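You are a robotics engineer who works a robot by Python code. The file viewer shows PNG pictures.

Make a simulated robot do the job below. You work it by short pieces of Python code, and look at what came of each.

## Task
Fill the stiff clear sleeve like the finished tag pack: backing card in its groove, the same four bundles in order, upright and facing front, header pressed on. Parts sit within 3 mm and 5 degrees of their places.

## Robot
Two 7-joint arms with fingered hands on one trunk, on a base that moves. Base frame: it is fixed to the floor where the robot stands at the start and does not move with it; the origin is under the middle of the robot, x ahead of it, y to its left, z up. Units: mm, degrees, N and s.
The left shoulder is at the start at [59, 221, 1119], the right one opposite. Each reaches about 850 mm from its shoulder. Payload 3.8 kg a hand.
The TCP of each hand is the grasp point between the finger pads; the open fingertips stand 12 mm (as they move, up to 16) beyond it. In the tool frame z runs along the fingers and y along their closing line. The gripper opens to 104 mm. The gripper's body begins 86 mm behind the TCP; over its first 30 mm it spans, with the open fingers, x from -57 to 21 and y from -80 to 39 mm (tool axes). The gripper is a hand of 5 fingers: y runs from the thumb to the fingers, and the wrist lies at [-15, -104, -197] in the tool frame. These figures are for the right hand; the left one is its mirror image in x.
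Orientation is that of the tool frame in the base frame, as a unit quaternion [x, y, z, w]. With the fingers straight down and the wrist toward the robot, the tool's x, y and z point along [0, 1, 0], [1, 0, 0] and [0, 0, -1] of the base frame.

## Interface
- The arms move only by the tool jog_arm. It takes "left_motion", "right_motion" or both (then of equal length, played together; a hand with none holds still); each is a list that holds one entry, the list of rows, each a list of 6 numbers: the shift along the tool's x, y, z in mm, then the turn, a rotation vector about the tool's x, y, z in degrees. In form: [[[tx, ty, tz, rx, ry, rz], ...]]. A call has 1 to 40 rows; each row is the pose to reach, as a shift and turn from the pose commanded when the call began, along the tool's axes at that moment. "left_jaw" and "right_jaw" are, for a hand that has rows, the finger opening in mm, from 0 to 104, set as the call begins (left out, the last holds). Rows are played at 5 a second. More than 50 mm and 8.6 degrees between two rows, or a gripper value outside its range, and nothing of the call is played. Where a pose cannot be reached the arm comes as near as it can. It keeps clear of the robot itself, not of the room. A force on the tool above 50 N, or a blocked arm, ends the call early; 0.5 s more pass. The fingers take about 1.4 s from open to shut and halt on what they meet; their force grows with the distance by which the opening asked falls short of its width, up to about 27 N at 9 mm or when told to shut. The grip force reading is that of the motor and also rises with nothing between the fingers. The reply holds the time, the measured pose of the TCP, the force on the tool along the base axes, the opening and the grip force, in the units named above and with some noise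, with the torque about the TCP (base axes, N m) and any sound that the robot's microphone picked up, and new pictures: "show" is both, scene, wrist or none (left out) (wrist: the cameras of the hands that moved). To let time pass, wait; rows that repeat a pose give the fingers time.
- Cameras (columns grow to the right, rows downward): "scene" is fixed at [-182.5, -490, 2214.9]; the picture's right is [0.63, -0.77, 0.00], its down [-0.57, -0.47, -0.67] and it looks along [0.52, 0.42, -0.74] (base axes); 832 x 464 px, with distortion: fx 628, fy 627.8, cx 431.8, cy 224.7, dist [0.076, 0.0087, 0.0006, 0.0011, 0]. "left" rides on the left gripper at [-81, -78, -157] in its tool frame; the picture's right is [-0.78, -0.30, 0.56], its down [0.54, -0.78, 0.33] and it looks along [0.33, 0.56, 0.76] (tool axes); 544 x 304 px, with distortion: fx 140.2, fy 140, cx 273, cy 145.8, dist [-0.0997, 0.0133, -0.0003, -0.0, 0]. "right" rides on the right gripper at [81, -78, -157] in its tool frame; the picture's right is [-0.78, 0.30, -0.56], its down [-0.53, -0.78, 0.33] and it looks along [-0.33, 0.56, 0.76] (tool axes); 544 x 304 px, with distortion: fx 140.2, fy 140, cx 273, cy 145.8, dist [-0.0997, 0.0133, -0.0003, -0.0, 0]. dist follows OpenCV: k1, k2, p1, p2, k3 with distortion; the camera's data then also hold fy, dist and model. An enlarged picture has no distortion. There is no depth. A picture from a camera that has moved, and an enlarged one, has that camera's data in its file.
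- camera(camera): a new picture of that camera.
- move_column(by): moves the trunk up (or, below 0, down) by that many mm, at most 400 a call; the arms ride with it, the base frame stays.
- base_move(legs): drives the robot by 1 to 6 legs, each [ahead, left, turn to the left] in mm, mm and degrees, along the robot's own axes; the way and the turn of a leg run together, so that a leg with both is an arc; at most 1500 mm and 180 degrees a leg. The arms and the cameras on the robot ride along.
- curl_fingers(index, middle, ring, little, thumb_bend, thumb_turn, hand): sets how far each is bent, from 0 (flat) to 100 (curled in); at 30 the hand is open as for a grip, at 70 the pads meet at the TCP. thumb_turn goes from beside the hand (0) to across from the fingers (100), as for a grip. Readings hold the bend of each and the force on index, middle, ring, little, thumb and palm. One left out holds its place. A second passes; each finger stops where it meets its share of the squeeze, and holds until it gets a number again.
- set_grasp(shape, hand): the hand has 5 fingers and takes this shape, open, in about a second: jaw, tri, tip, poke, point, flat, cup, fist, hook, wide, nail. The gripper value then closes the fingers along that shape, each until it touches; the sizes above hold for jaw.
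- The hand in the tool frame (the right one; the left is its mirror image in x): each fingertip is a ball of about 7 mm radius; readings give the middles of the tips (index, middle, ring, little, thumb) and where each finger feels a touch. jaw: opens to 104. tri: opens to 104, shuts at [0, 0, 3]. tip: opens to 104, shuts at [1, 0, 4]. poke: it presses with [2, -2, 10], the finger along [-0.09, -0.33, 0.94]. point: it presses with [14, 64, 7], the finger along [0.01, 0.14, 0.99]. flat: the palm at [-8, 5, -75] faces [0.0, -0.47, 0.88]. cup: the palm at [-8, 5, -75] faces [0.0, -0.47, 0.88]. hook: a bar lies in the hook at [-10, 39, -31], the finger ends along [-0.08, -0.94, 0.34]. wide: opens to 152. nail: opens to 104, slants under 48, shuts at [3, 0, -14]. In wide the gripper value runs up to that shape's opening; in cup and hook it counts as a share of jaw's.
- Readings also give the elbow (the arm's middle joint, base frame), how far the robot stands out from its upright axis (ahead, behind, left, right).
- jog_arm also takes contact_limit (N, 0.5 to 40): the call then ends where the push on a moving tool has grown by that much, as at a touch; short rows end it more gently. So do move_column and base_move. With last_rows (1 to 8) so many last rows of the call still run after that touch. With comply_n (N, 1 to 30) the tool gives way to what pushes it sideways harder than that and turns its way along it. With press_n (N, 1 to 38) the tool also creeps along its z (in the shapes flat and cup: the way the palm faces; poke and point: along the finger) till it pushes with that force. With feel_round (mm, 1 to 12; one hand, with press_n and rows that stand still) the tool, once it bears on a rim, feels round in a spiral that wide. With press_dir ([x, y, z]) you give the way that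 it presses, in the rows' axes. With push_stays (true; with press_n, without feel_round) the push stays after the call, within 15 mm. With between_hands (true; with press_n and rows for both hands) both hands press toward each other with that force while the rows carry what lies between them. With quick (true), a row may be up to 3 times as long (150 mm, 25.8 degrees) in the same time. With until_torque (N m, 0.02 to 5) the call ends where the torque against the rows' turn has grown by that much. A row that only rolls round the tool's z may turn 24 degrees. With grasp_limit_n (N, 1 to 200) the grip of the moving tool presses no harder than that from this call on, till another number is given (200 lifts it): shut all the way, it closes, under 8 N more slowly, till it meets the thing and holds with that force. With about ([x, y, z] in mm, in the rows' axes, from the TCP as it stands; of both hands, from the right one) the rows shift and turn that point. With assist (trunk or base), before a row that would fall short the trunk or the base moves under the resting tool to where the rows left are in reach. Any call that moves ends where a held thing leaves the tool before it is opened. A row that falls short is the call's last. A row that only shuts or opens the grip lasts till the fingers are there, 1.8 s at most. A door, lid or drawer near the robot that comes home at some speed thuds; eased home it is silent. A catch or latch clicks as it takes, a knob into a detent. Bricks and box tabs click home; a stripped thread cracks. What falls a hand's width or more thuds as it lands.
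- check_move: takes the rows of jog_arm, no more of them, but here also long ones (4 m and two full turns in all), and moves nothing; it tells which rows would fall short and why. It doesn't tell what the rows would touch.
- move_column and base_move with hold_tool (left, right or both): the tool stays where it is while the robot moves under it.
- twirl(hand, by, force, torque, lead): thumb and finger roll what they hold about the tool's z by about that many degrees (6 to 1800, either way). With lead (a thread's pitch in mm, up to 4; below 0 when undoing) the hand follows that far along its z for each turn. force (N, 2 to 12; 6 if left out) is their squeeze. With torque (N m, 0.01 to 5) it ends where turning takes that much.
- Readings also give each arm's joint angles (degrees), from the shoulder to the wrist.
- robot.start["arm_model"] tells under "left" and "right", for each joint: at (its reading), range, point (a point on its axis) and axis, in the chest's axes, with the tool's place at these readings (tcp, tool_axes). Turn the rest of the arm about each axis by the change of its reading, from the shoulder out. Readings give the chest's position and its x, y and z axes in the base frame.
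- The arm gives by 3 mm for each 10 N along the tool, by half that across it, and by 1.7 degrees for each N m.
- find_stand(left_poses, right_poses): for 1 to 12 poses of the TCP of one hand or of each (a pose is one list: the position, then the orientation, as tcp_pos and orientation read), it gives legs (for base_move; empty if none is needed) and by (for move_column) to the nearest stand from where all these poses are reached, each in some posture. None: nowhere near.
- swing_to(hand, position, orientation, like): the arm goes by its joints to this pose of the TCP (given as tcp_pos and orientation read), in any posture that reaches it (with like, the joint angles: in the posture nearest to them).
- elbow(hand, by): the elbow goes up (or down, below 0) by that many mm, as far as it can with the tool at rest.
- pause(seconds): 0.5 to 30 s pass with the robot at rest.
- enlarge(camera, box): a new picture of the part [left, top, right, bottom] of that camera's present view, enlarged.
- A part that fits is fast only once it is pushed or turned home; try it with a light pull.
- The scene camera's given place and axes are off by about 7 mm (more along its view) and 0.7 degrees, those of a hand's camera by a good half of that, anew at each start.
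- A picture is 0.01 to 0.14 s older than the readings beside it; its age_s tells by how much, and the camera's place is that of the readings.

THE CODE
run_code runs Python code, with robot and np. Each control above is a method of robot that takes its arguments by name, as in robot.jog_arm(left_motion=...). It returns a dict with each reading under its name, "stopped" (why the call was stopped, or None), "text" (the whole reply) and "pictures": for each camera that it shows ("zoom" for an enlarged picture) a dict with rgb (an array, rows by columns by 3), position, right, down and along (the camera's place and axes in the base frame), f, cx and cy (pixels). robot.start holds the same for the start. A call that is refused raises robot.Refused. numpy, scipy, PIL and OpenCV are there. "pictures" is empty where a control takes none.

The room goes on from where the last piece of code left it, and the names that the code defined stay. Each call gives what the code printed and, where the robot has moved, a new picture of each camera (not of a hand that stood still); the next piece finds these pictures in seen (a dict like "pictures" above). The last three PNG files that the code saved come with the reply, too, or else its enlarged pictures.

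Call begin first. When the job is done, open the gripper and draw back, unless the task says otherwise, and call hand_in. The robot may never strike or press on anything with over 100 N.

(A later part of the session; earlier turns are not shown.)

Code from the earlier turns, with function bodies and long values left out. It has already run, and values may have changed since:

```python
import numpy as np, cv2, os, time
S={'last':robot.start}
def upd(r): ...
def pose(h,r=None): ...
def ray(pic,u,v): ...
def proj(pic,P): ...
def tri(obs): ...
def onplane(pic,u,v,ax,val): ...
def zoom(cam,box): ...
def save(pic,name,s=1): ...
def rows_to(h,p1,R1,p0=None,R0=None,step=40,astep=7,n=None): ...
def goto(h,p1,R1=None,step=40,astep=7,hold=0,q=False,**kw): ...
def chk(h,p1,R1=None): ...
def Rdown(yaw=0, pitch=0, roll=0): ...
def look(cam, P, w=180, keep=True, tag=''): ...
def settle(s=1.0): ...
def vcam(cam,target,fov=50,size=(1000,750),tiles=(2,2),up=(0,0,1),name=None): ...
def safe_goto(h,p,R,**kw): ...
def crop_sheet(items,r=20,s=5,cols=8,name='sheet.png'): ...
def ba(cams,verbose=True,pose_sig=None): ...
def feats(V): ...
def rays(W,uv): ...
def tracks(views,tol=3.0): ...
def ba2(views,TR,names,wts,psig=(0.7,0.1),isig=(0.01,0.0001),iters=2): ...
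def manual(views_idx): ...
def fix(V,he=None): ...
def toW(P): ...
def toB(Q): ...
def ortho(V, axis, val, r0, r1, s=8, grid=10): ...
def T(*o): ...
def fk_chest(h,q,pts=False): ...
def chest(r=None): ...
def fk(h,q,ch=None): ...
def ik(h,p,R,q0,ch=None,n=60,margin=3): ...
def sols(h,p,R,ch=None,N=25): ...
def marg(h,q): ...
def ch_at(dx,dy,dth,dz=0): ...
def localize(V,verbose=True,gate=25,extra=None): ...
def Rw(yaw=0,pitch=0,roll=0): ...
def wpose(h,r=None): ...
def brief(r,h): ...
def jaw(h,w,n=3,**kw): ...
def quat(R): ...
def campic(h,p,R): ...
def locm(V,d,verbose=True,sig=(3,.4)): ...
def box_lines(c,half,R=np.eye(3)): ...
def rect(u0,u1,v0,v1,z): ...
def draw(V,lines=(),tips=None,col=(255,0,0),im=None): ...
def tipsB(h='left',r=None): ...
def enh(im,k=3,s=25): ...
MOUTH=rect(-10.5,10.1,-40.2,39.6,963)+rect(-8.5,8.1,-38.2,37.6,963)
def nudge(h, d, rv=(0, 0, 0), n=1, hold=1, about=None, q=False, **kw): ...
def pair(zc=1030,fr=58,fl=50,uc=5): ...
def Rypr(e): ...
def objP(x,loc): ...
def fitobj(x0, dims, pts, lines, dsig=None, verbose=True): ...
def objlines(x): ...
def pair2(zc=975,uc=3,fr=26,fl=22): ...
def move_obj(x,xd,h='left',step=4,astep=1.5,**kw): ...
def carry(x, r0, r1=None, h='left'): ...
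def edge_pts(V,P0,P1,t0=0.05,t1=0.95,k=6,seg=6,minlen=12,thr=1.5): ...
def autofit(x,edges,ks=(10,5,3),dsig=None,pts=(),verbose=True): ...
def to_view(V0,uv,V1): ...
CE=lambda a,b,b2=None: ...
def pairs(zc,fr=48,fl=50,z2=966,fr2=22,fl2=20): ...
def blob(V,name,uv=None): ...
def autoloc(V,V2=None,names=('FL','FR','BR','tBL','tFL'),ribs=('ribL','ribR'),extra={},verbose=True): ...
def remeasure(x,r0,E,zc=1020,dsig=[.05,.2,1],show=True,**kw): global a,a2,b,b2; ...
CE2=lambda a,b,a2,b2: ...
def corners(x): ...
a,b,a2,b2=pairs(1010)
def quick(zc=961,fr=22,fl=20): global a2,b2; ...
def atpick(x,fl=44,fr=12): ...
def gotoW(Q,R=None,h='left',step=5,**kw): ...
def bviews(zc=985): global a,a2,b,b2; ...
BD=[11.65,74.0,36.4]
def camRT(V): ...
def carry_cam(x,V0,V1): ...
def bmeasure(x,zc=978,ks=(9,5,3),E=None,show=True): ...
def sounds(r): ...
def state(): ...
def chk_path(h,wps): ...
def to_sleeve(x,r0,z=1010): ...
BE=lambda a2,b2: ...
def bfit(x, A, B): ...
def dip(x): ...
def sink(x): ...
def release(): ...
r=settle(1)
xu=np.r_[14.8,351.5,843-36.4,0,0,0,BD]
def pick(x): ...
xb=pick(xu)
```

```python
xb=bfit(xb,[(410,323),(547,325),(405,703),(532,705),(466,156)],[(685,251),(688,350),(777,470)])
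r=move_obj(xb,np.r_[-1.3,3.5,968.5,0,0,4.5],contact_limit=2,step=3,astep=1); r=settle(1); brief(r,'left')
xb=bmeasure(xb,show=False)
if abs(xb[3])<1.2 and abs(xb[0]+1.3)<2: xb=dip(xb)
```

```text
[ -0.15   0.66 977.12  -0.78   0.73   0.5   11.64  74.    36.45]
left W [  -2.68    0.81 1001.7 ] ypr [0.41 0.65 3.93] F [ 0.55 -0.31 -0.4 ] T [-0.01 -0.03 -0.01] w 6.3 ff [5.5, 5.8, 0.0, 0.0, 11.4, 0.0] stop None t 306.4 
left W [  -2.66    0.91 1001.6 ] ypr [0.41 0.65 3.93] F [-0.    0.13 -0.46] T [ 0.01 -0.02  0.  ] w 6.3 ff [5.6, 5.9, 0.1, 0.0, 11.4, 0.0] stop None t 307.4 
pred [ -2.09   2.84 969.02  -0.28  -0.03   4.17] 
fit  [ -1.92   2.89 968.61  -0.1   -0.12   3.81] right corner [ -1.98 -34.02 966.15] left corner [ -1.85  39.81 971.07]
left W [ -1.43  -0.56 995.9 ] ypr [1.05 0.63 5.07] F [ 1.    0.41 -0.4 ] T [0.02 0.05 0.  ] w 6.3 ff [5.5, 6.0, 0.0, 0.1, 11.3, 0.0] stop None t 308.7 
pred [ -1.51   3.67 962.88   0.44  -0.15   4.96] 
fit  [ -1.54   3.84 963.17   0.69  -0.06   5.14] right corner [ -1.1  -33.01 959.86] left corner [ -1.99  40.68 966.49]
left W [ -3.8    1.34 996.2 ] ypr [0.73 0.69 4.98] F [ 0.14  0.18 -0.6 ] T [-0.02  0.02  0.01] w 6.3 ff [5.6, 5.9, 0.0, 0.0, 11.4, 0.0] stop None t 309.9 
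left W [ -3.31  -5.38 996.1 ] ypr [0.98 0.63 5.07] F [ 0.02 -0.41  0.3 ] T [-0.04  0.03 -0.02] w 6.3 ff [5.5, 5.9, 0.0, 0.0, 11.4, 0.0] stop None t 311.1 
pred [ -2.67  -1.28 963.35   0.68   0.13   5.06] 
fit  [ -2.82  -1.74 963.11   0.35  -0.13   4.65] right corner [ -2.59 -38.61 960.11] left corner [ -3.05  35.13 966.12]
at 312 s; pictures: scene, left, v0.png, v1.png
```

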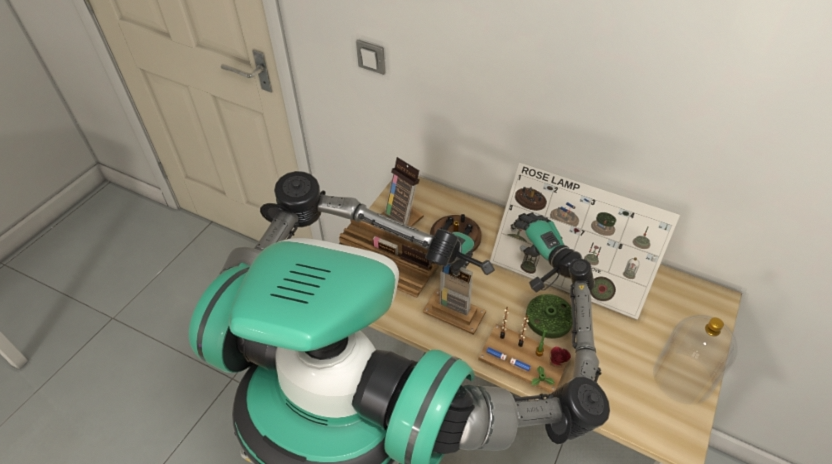

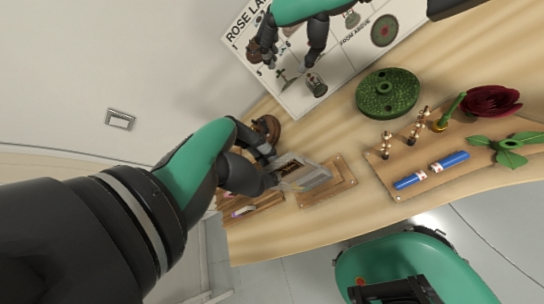

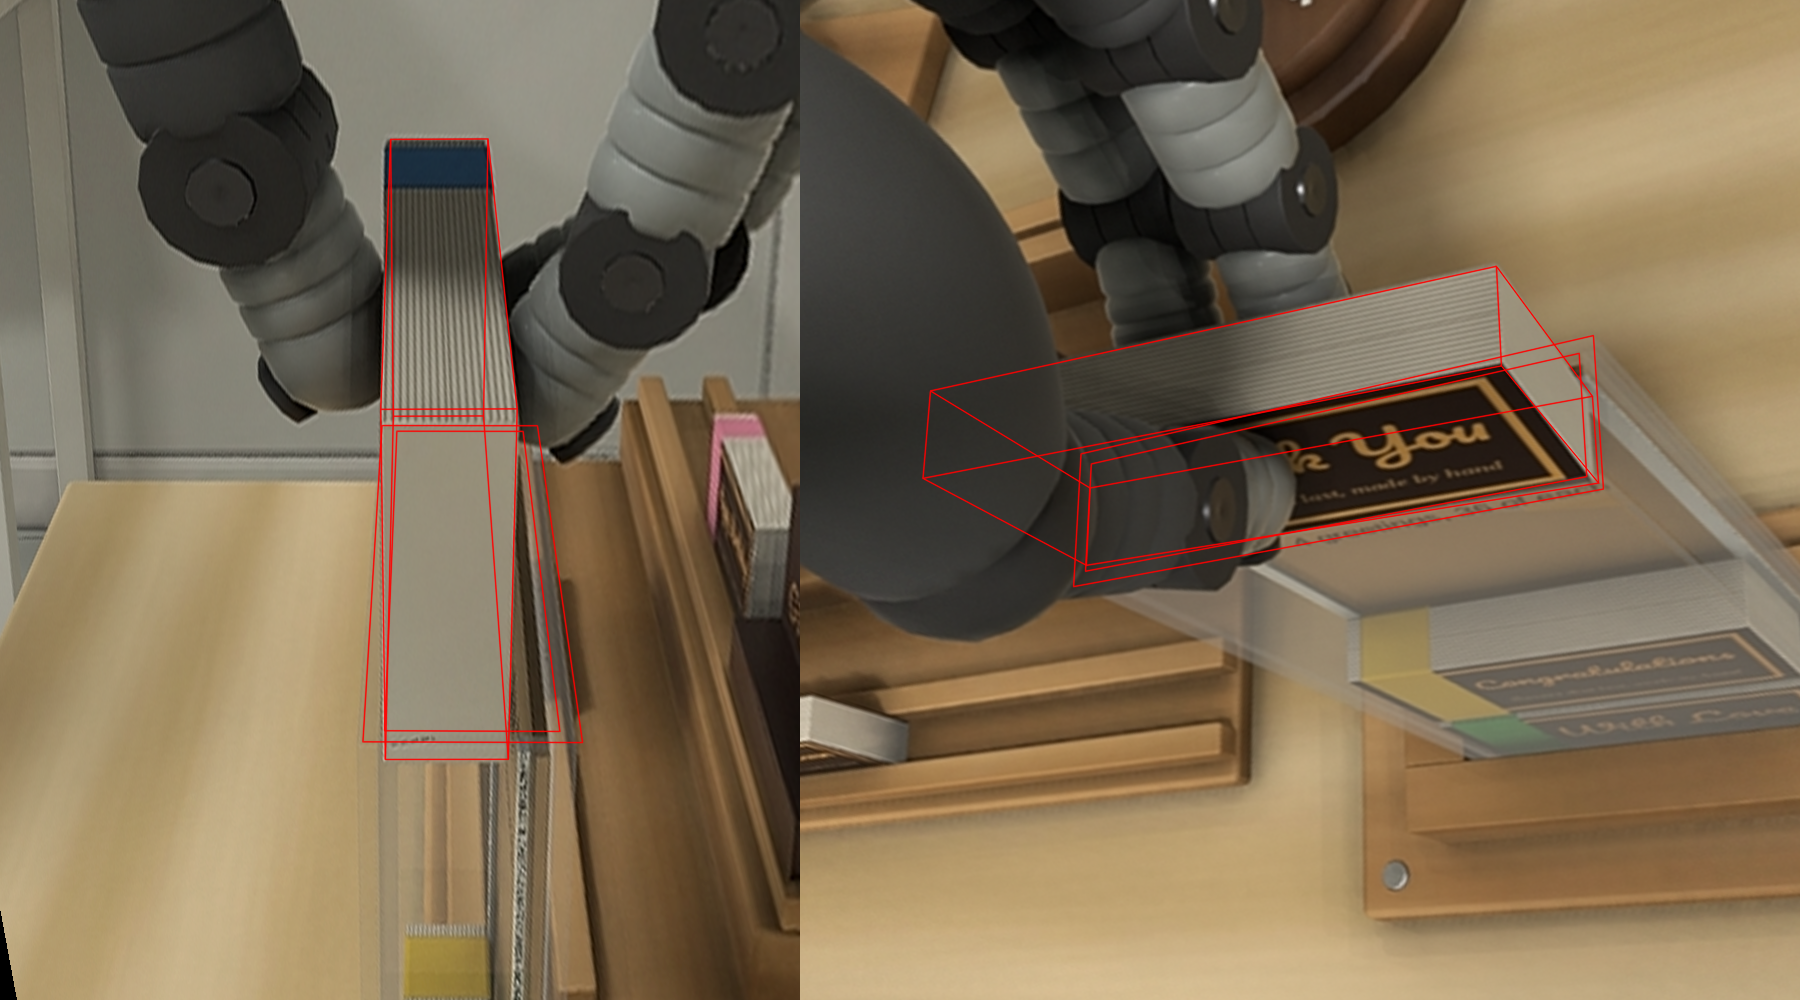

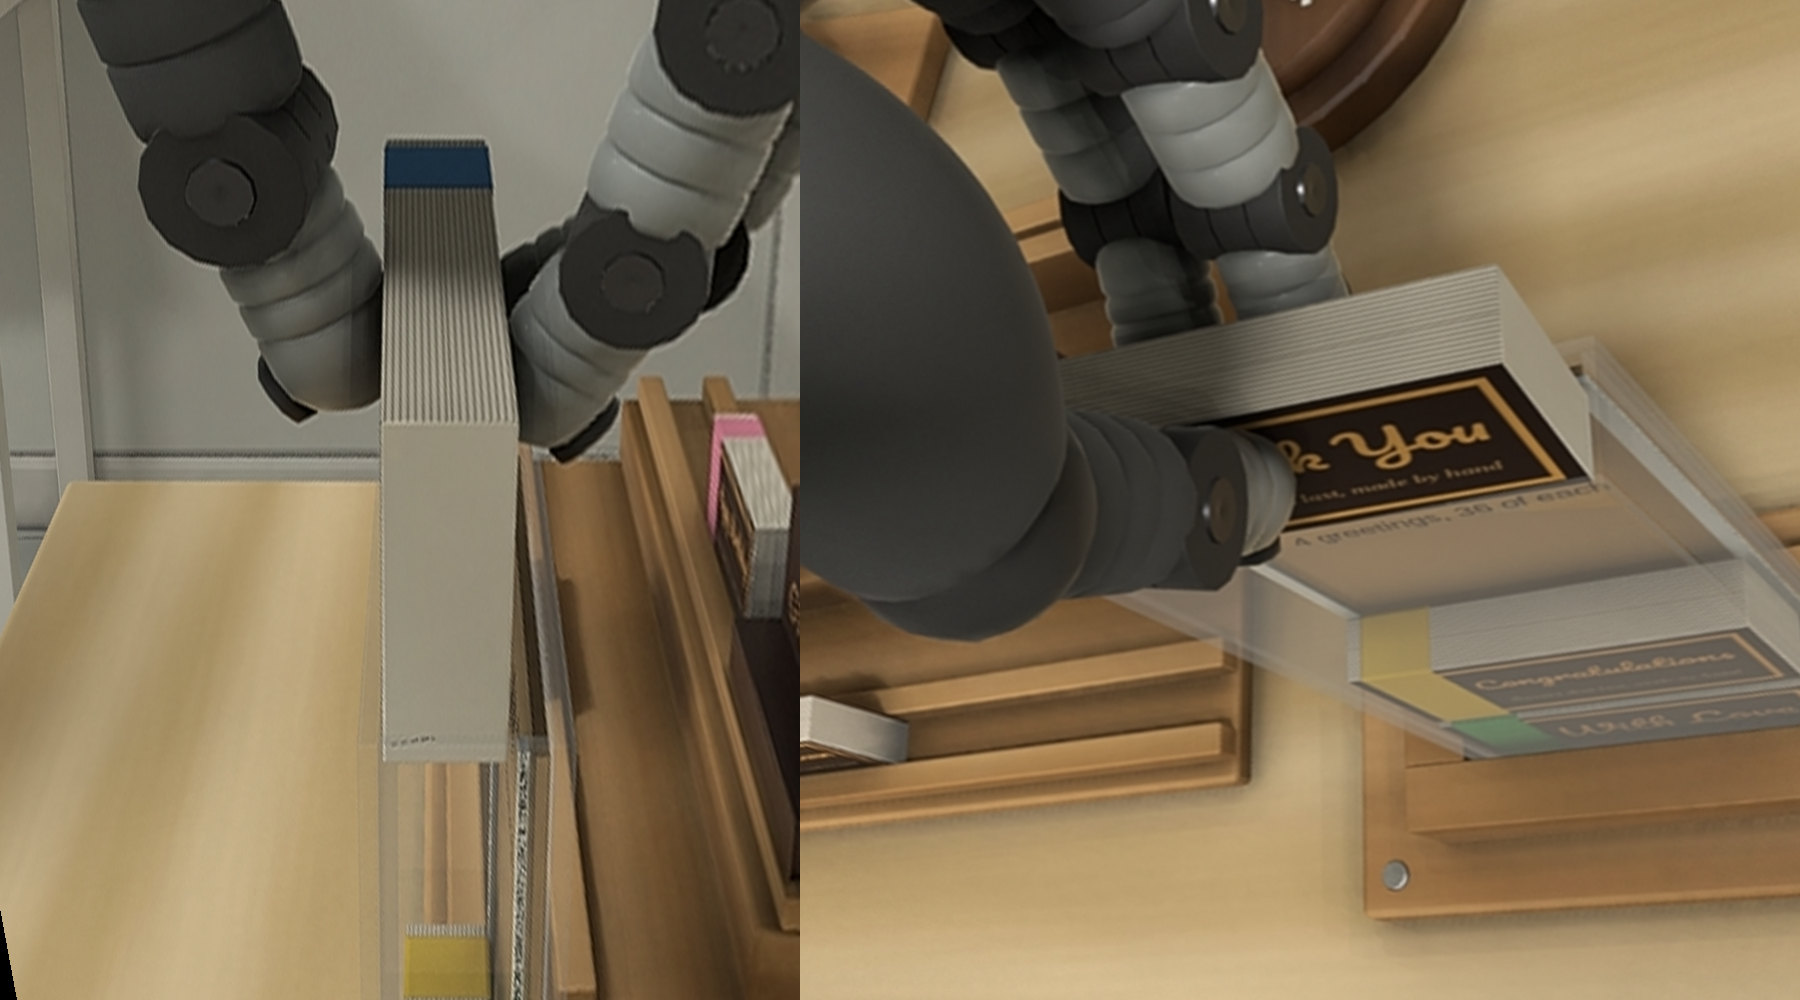

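```python
c=corners(xb); tq=toW(pose('left')[0])
r=nudge('left',[0,0,0],rv=[0,0,-0.45],about=c[0]-tq,contact_limit=1.5)
xb=sink(xb)
```

```text
left W [ -3.12  -5.42 995.6 ] ypr [0.41 0.6  5.07] F [-0.24 -0.67 -0.8 ] T [0.   0.01 0.01] w 6.3 ff [5.5, 6.0, 0.0, 0.0, 11.4, 0.0] stop None t 312.2 
left W [ -1.06  -2.27 990.9 ] ypr [0.33 0.8  2.28] F [-0.47  0.2  -1.2 ] T [-0.01  0.01 -0.01] w 6.3 ff [5.5, 5.8, 0.0, 0.0, 11.4, 0.0] stop None t 313.9 
left W [ -1.04  -2.17 990.8 ] ypr [0.33 0.75 2.53] F [ 0.04 -0.21 -0.7 ] T [-0.01 -0.02 -0.03] w 5.7 ff [5.4, 5.7, 0.0, 0.0, 10.8, 0.0] stop None t 314.4 
pred [ -2.49  -0.99 958.23  -0.25  -0.43   2.08] 
fit  [ -1.99  -0.68 957.6   -1.8    0.     1.03] right corner [ -3.15 -37.65 956.93] left corner [ -0.82  36.29 958.26]
left W [ -3.41  -2.3  977.9 ] ypr [2.29 0.66 1.39] F [0.18 0.37 0.  ] T [ 0.03  0.   -0.02] w 4.9 ff [4.8, 6.3, 0.0, 0.0, 10.7, 0.0] stop None t 317.0 
left W [ -3.29  -2.23 977.9 ] ypr [2.29 0.66 1.39] F [ 0.36  0.43 -0.33] T [-0.03  0.02 -0.02] w 4.9 ff [4.8, 6.2, 0.0, 0.0, 10.8, 0.1] stop None t 317.5 
pred [ -2.33  -1.38 944.74   0.15  -0.05   0.02] 
fit  [ -2.82  -1.   945.13   0.09   0.88   1.1 ] right corner [ -2.78 -37.99 944.42] left corner [ -2.87  35.99 945.84]
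at 318 s; pictures: scene, left, v1.png
```

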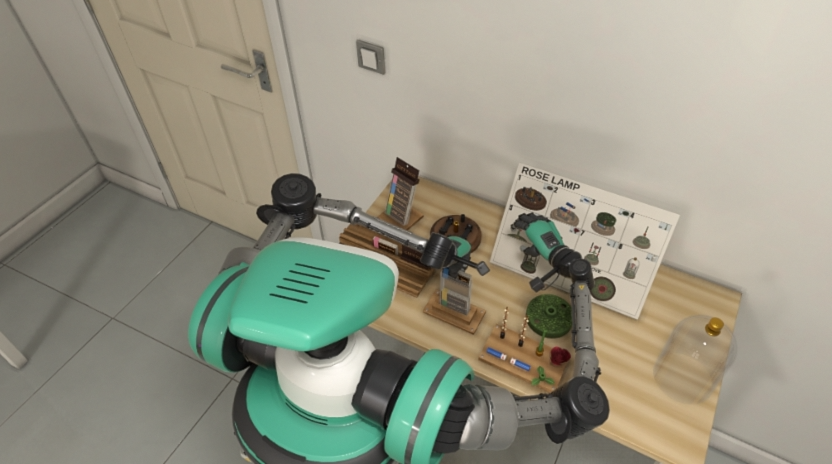

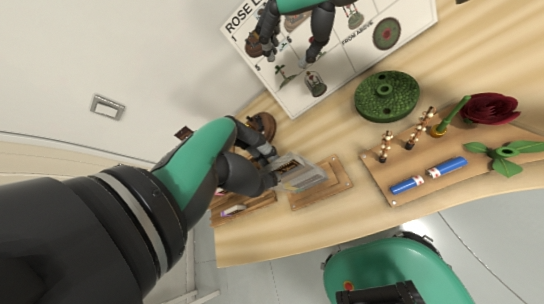

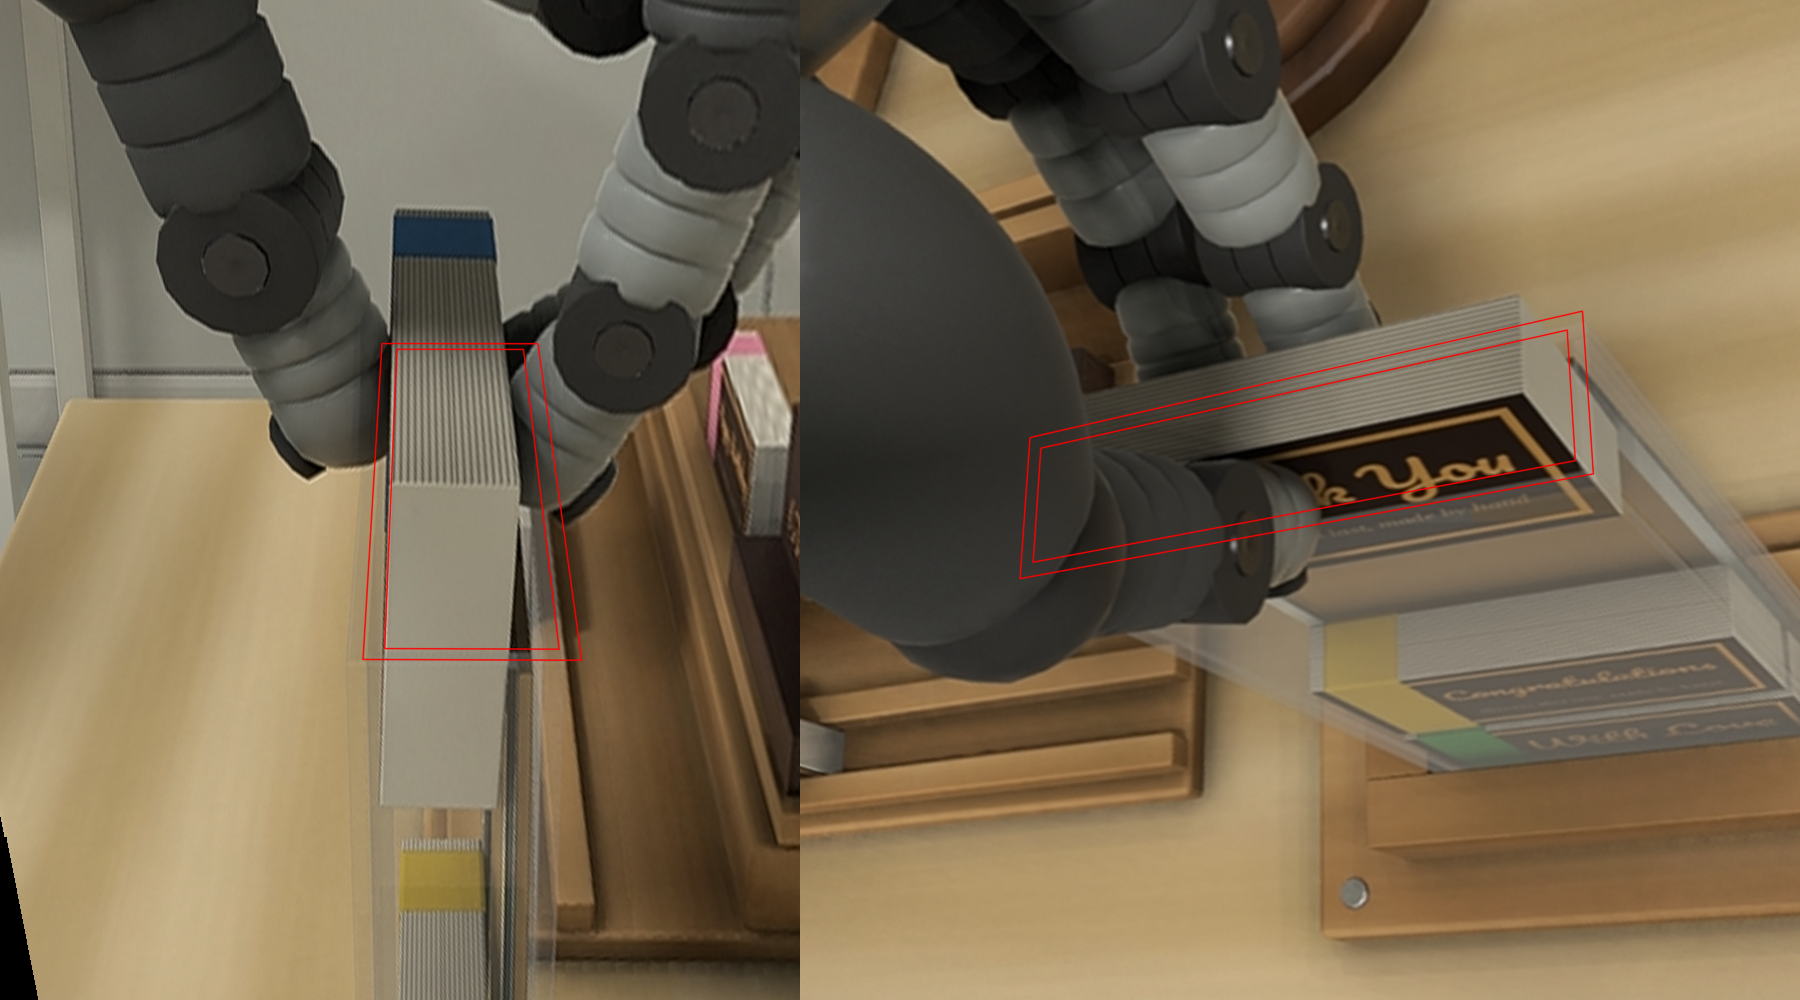

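```python
r=nudge('left',[0.9,0.5,0.3],contact_limit=2)
release()
r=safe_goto('left',toB([60,200,1015]),Rw(),left_jaw=30,step=30)
r=safe_goto('left',toB([80,254.4,960]),Rw(),step=25)
r=gotoW([80,254.4,892],Rw(),step=20); r=settle(1); brief(r,'left'); print(r['left_joint angles'])
xp_=np.r_[80,254.4,864.7-36.4,0,0,0,BD]
a5,b5=atpick(xp_)
```

```text
left W [ -1.41  -0.97 978.9 ] ypr [2.29 0.66 1.39] F [ 0.2  -0.04 -0.2 ] T [ 0.02 -0.01 -0.01] w 4.9 ff [4.8, 6.2, 0.1, 0.1, 10.8, 0.0] stop None t 318.1 
left W [ -1.55  -1.15 979.  ] ypr [2.29 0.66 1.39] F [ 0.2  -0.08 -0.22] T [ 0.01 -0.01  0.01] w 18.2 ff [0.0, 0.0, 0.0, 0.0, 0.1, 0.1] stop None t 320.2 
left W [  -2.37   -0.17 1019.6 ] ypr [2.54 0.82 1.37] F [-0.2  -0.47 -0.3 ] T [0.04 0.04 0.  ] w 18.2 ff [0.1, 0.1, 0.0, 0.1, 0.1, 0.0] stop None t 321.6 
[]
left W [  60.25  200.53 1016.  ] ypr [-0.39 -0.09 -0.07] F [ 0.   0.  -0.1] T [-0.02 -0.01 -0.02] w 28.5 ff [0.0, 0.1, 0.1, 0.0, 0.0, 0.0] stop None t 324.5 
left W [ 80.2  254.16 959.1 ] ypr [ 0.17 -0.18 -0.14] F [-0.33 -0.14  0.3 ] T [-0.   -0.02  0.  ] w 28.5 ff [0.0, 0.1, 0.0, 0.0, 0.1, 0.1] stop None t 325.6 
left W [ 80.86 252.9  892.7 ] ypr [0.17 0.18 0.14] F [ 0.1   0.49 -0.1 ] T [-0.03  0.01  0.03] w 28.5 ff [0.0, 0.1, 0.0, 0.0, 0.0, 0.0] stop None t 327.0 
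left W [ 81.   253.08 892.8 ] ypr [0.17 0.18 0.14] F [0.3  0.22 0.17] T [-0.02  0.    0.  ] w 28.5 ff [0.1, 0.1, 0.0, 0.0, 0.1, 0.1] stop None t 328.0 
[88.5, 54.8, -100.1, 103.1, 48.2, -55.1, 64.6]
[[103.14 244.45 888.25]
 [103.29 261.55 888.79]
 [ 59.21 253.02 890.23]]
at 328 s; pictures: scene, left, v1.png, v0.png
```

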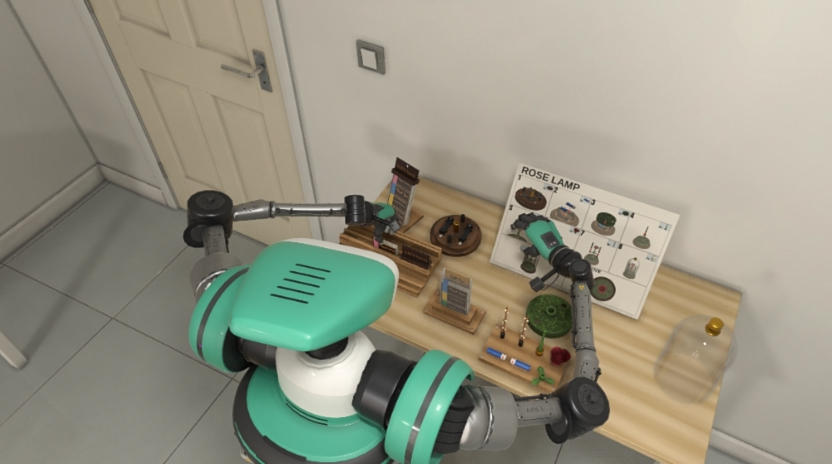

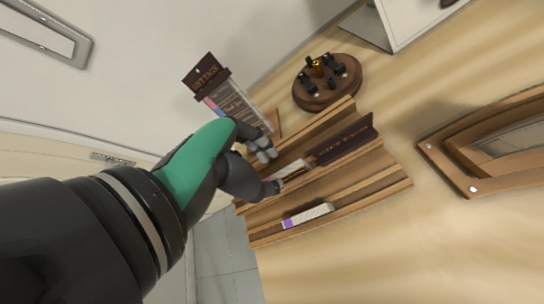

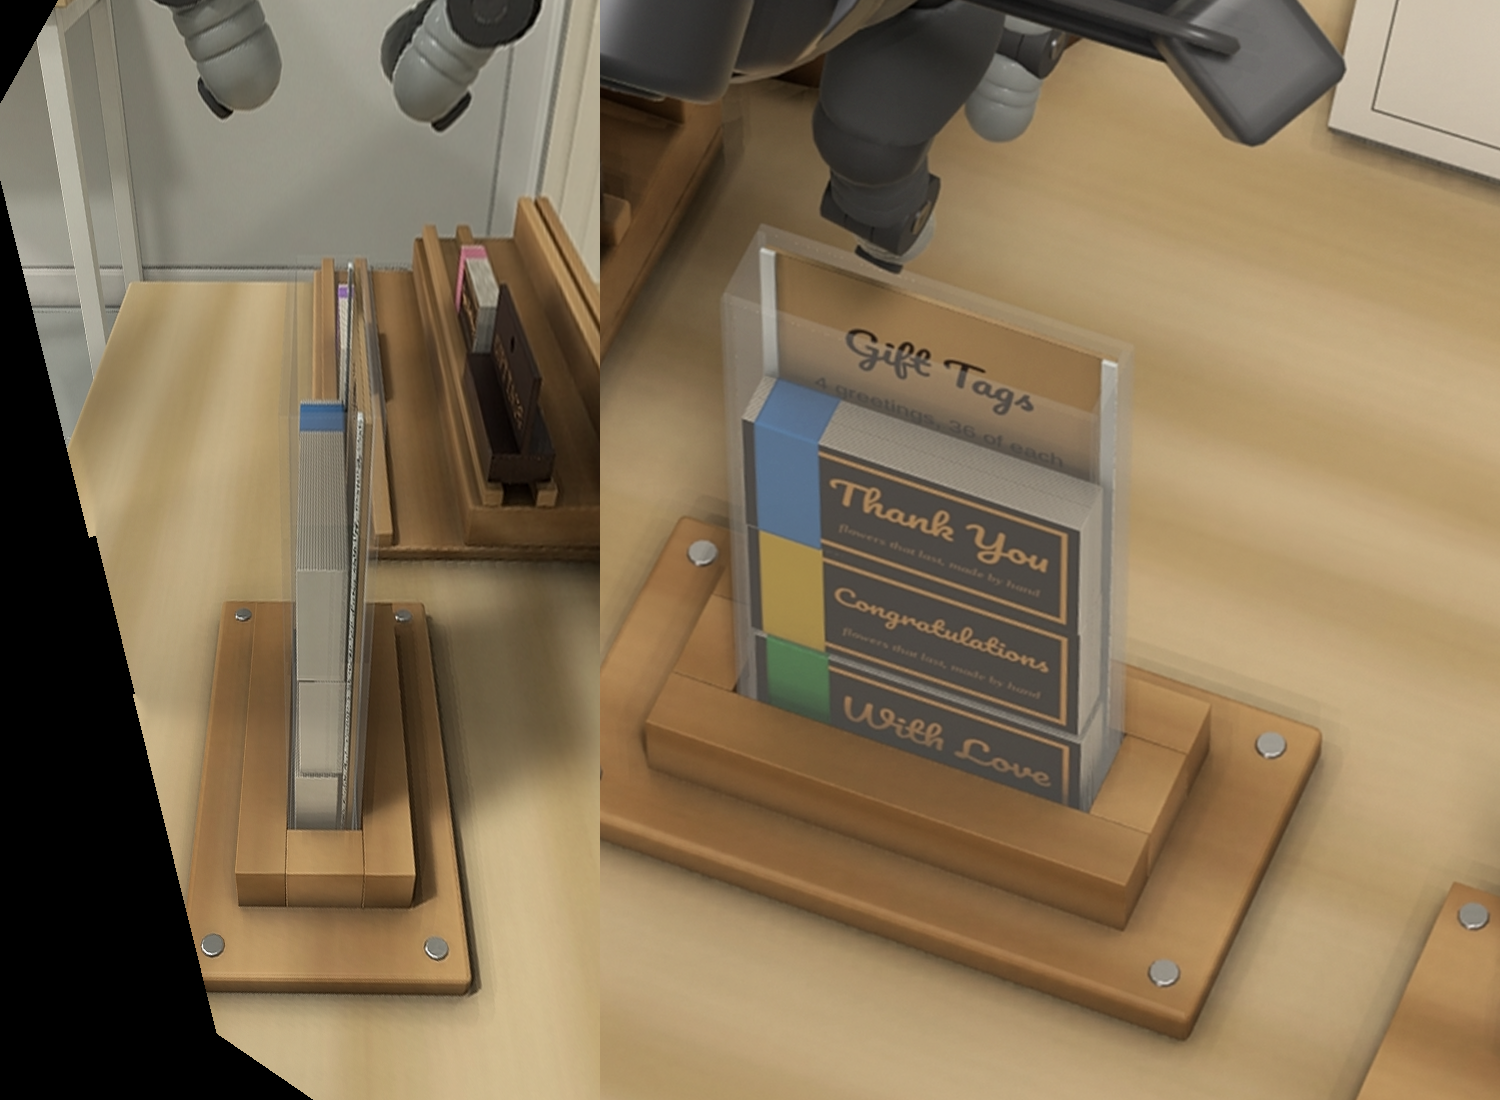

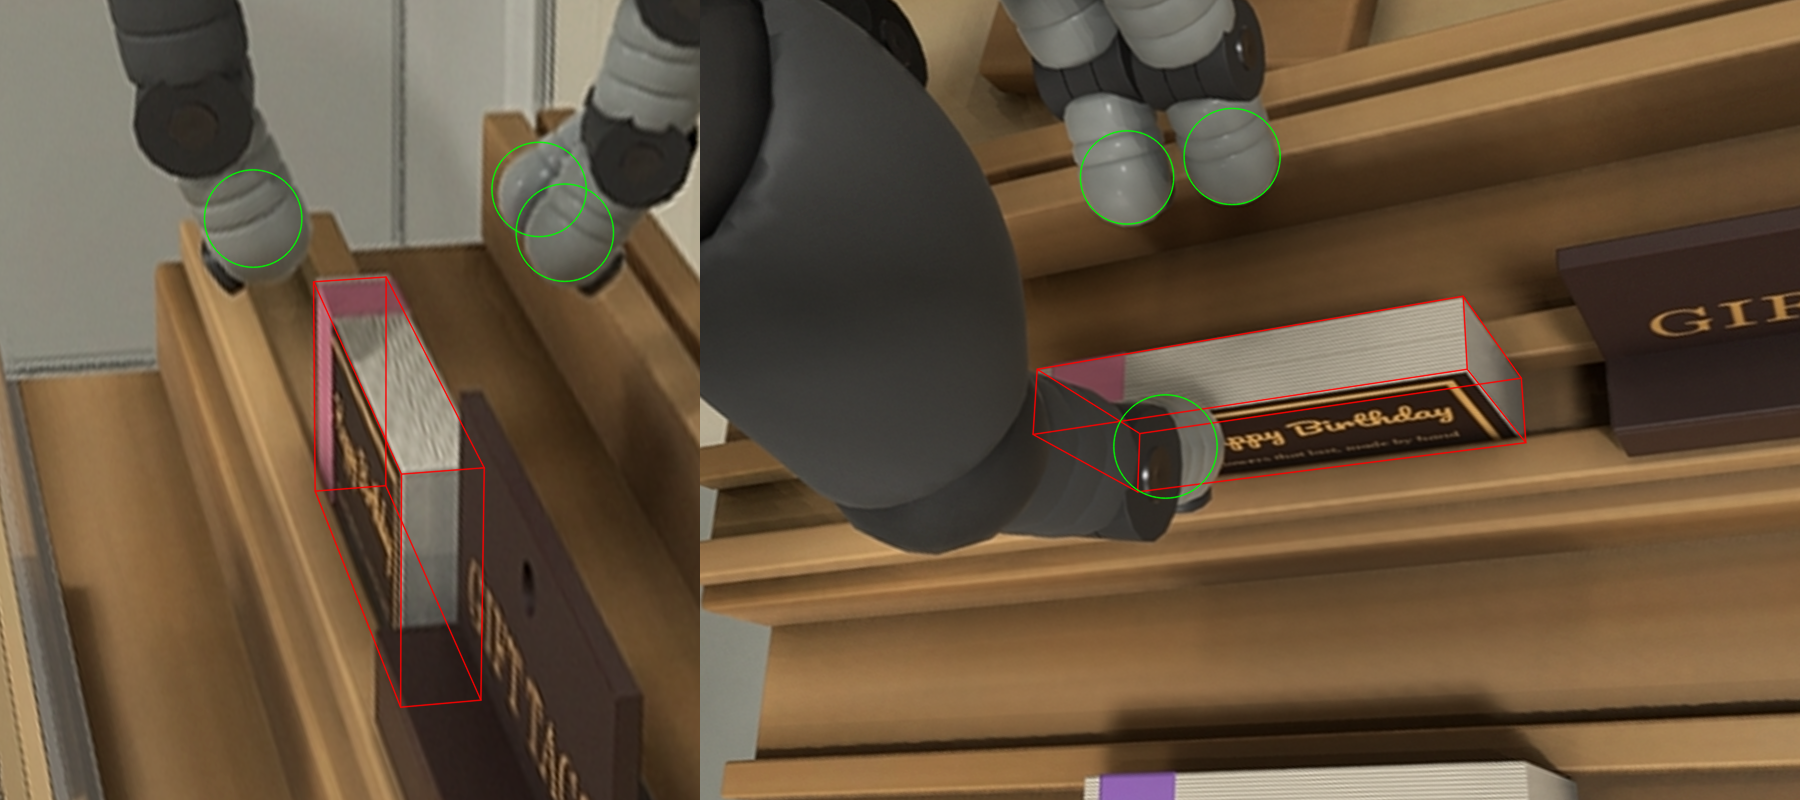

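```python
xb=pick(xp_)
```

```text
left W [ 80.71 254.16 860.9 ] ypr [-0.32  0.25  0.06] F [ 0.27  0.35 -1.3 ] T [ 0.03 -0.01  0.01] w 28.5 ff [0.1, 0.1, 0.0, 0.0, 0.0, 0.1] stop None t 329.8 
left W [ 80.63 254.27 860.9 ] ypr [-0.32  0.27  0.22] F [-0.04 -0.09 -0.04] T [ 0.01 -0.01  0.  ] w 28.5 ff [0.0, 0.0, 0.0, 0.1, 0.0, 0.0] stop None t 330.3 
left W [ 80.65 254.37 860.8 ] ypr [-0.32  0.27  0.22] F [-0.33  0.52  0.59] T [-0.   -0.01  0.02] w 4.7 ff [6.9, 5.4, 0.1, 0.0, 12.2, 0.0] stop None t 333.2 
[[-9.0, 9.4, 5.3], [8.6, 10.1, 4.1], [25.3, -5.3, -64.6], [36.8, -5.9, -70.7], [0.0, -12.1, 2.3]] [[-9.7, 4.5, 3.6], [8.6, 5.7, 3.6], None, None, [0.1, -7.9, 2.9]]
left W [ 80.2  254.67 890.8 ] ypr [-0.32  0.34  0.13] F [-1.14  0.43 -0.3 ] T [0. 0. 0.] w 4.5 ff [6.7, 5.5, 0.0, 0.0, 12.2, 0.0] stop None t 334.8 
left W [  57.1  233.6 1021.5] ypr [-0.15 -0.18 -0.15] F [-0.2   0.04 -0.3 ] T [-0.04  0.01  0.06] w 4.5 ff [6.6, 5.5, 0.0, 0.0, 12.1, 0.0] stop None t 336.6 
left W [   0.26    1.75 1024.  ] ypr [ 0.26 -0.09 -0.07] F [-0.63  0.94 -0.8 ] T [0.   0.01 0.  ] w 3.7 ff [6.5, 5.3, 0.0, 0.0, 11.8, 0.0] stop None t 339.1 
left W [   0.42    0.5  1011.4 ] ypr [-0.07 -0.18 -0.15] F [-0.18 -0.37 -0.7 ] T [-0.01 -0.04  0.02] w 3.7 ff [6.5, 5.3, 0.0, 0.0, 11.7, 0.1] stop None t 340.2 
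left W [   0.42    0.5  1011.8 ] ypr [-0.07 -0.02 -0.16] F [-0.05  0.11 -0.14] T [-0.03  0.04  0.02] w 3.7 ff [6.6, 5.3, 0.1, 0.0, 11.8, 0.0] stop None t 341.7 
[[-9.0, 9.1, 5.4], [8.6, 10.1, 3.6], [25.3, -5.3, -64.6], [36.8, -5.9, -70.7], [-0.1, -12.5, 3.2]] [[-9.0, 5.7, 5.6], [8.9, 5.6, 3.9], None, None, [0.0, -6.7, 2.2]]
[ -0.39   0.31 979.3    0.25   0.28  -0.38  11.65  74.    36.4 ]
locm left dP(W) [ 0.68  0.54 -0.35] dR(W) [ 0.07 -0.11 -0.05] {'FL': [0.0, 0.4], 'FR': [-1.0, -0.7], 'BR': [0.7, 0.1], 'tBL': [0.1, 0.1]}
at 342 s; pictures: scene, left, v0.png, v1.png
```

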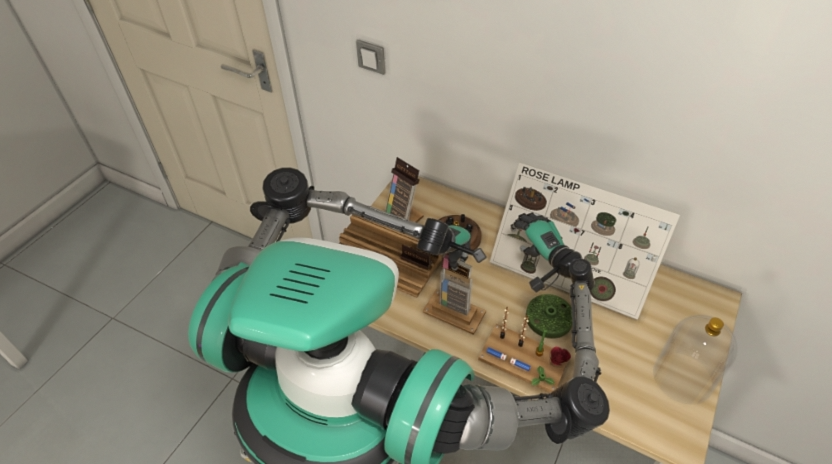

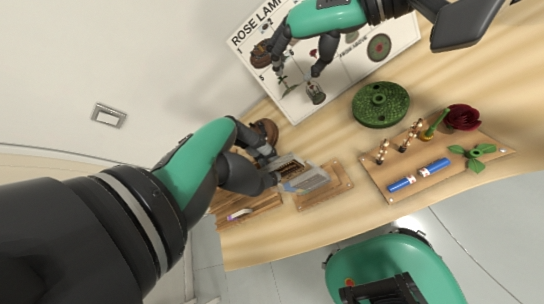

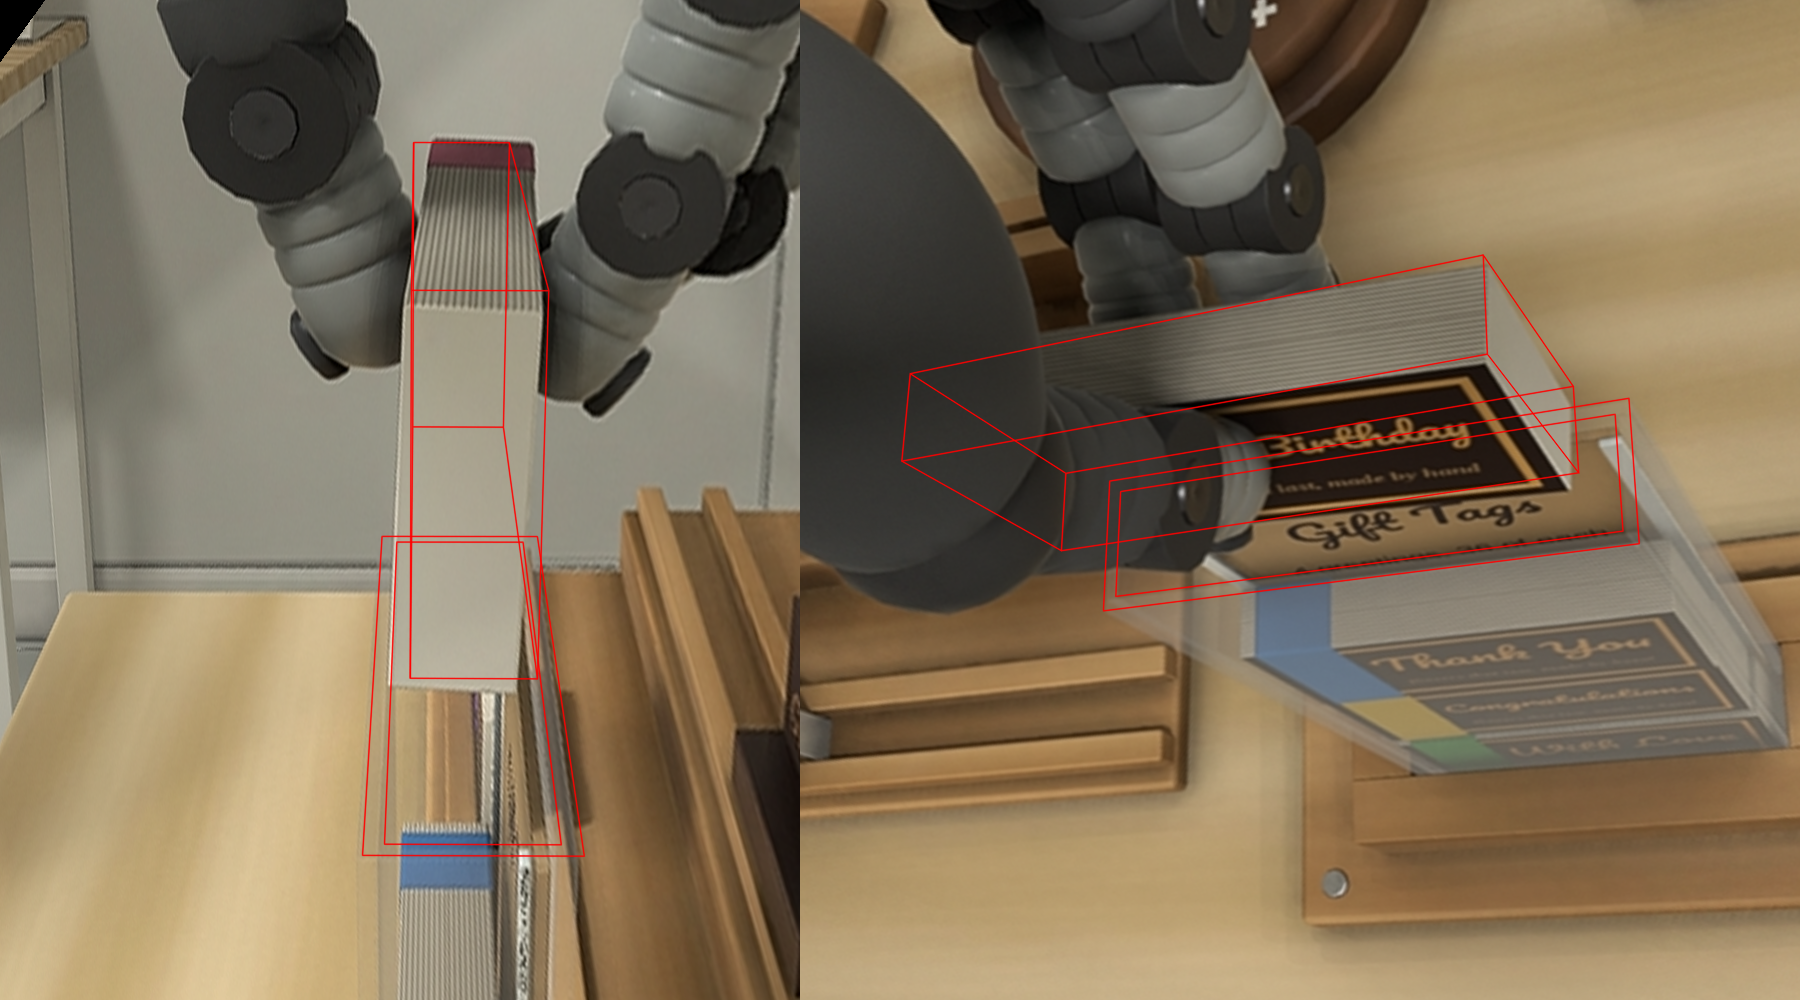

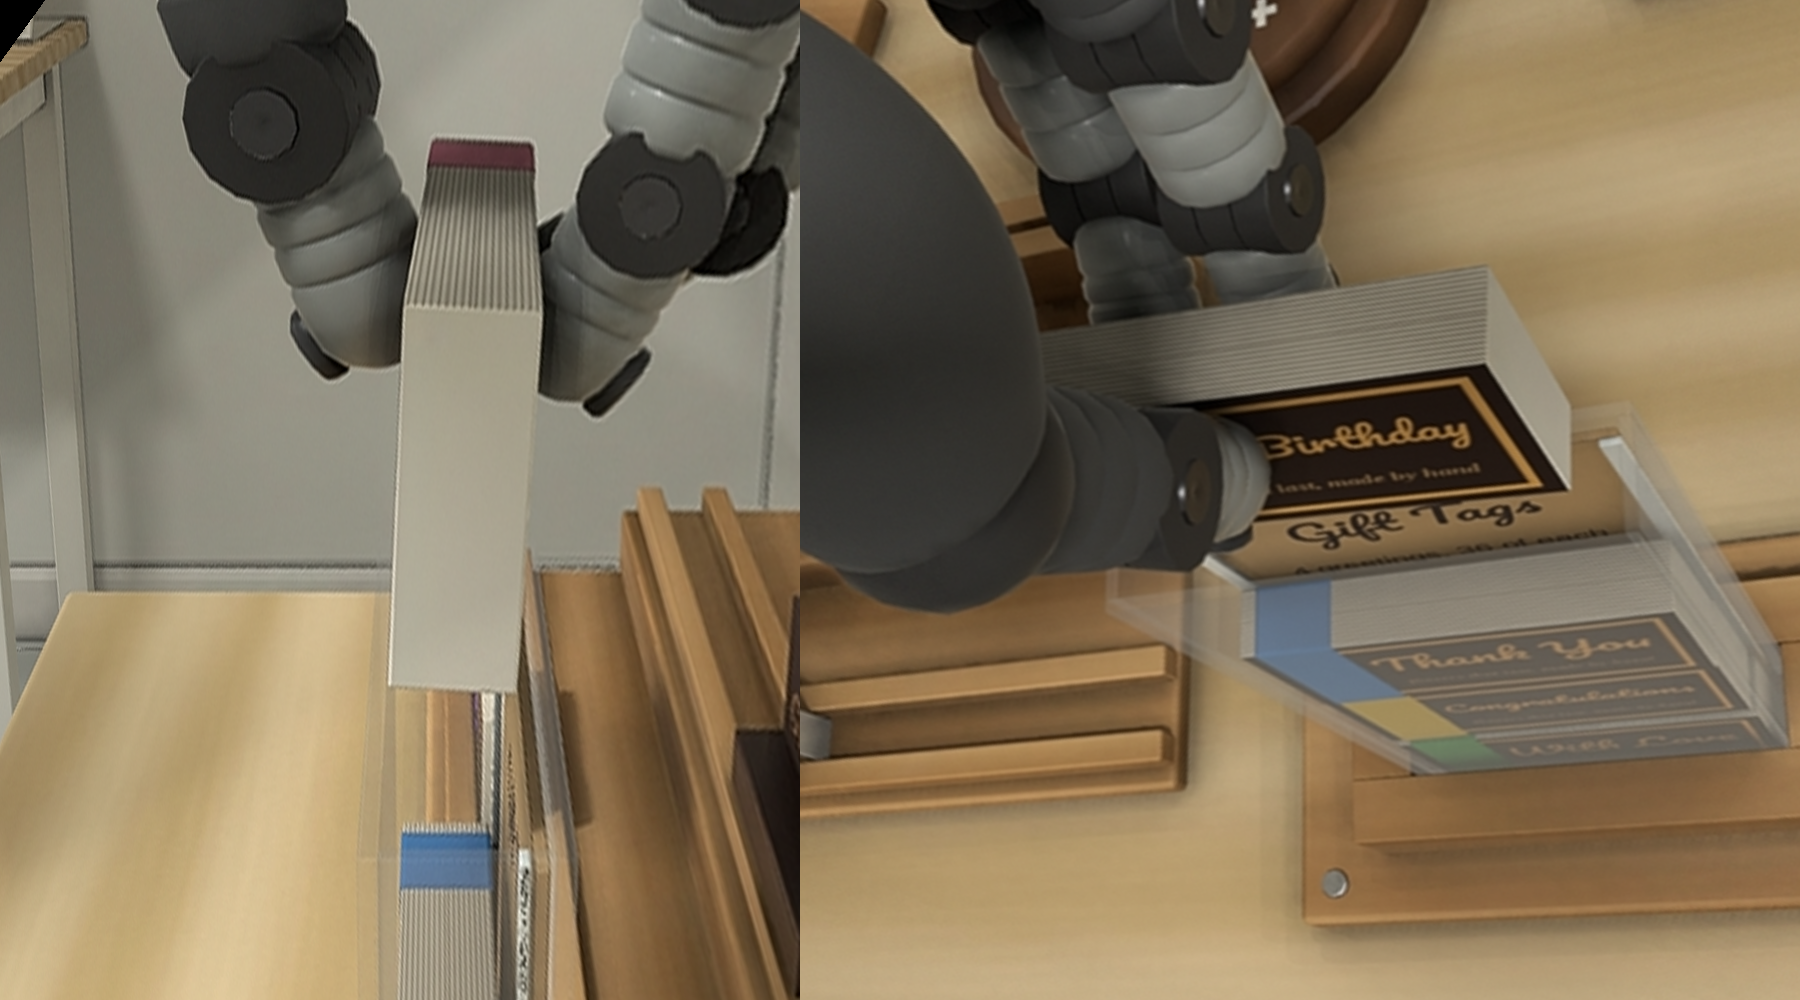

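```python
xb=bfit(xb,[(405,306),(542,311),(388,686),(516,692),(482,139)],[(690,266),(685,364),(768,490)])
r=move_obj(xb,np.r_[-1.3,3.5,968.5,0,0,4.5],contact_limit=2,step=3,astep=1); r=settle(1); brief(r,'left')
xb=bmeasure(xb,show=False)
if abs(xb[3])<1.2 and abs(xb[0]+1.3)<2: xb=dip(xb)
```

```text
[ -0.61   1.4  978.63  -2.39   2.38   1.04  11.69  74.    36.49]
left W [  -2.45   -0.05 1000.7 ] ypr [2.15 2.51 3.29] F [-0.45 -0.22 -0.5 ] T [-0.04  0.01  0.01] w 4.8 ff [7.4, 5.4, 0.0, 0.0, 12.7, 0.0] stop None t 343.2 
left W [  -2.57   -0.13 1000.6 ] ypr [2.15 2.51 3.29] F [ 0.05 -0.06 -0.05] T [ 0.02 -0.01  0.01] w 4.8 ff [7.3, 5.4, 0.0, 0.0, 12.7, 0.1] stop None t 344.2 
pred [ -0.94   2.75 968.08  -0.02   0.05   4.52] 
fit  [  0.35   2.58 968.09  -1.36  -2.57   3.03] right corner [ -0.44 -34.36 966.14] left corner [  1.14  39.52 970.04]
at 344 s; pictures: scene, left, 1042_zoom.png, 1043_zoom.png, 1044_zoom.png
```

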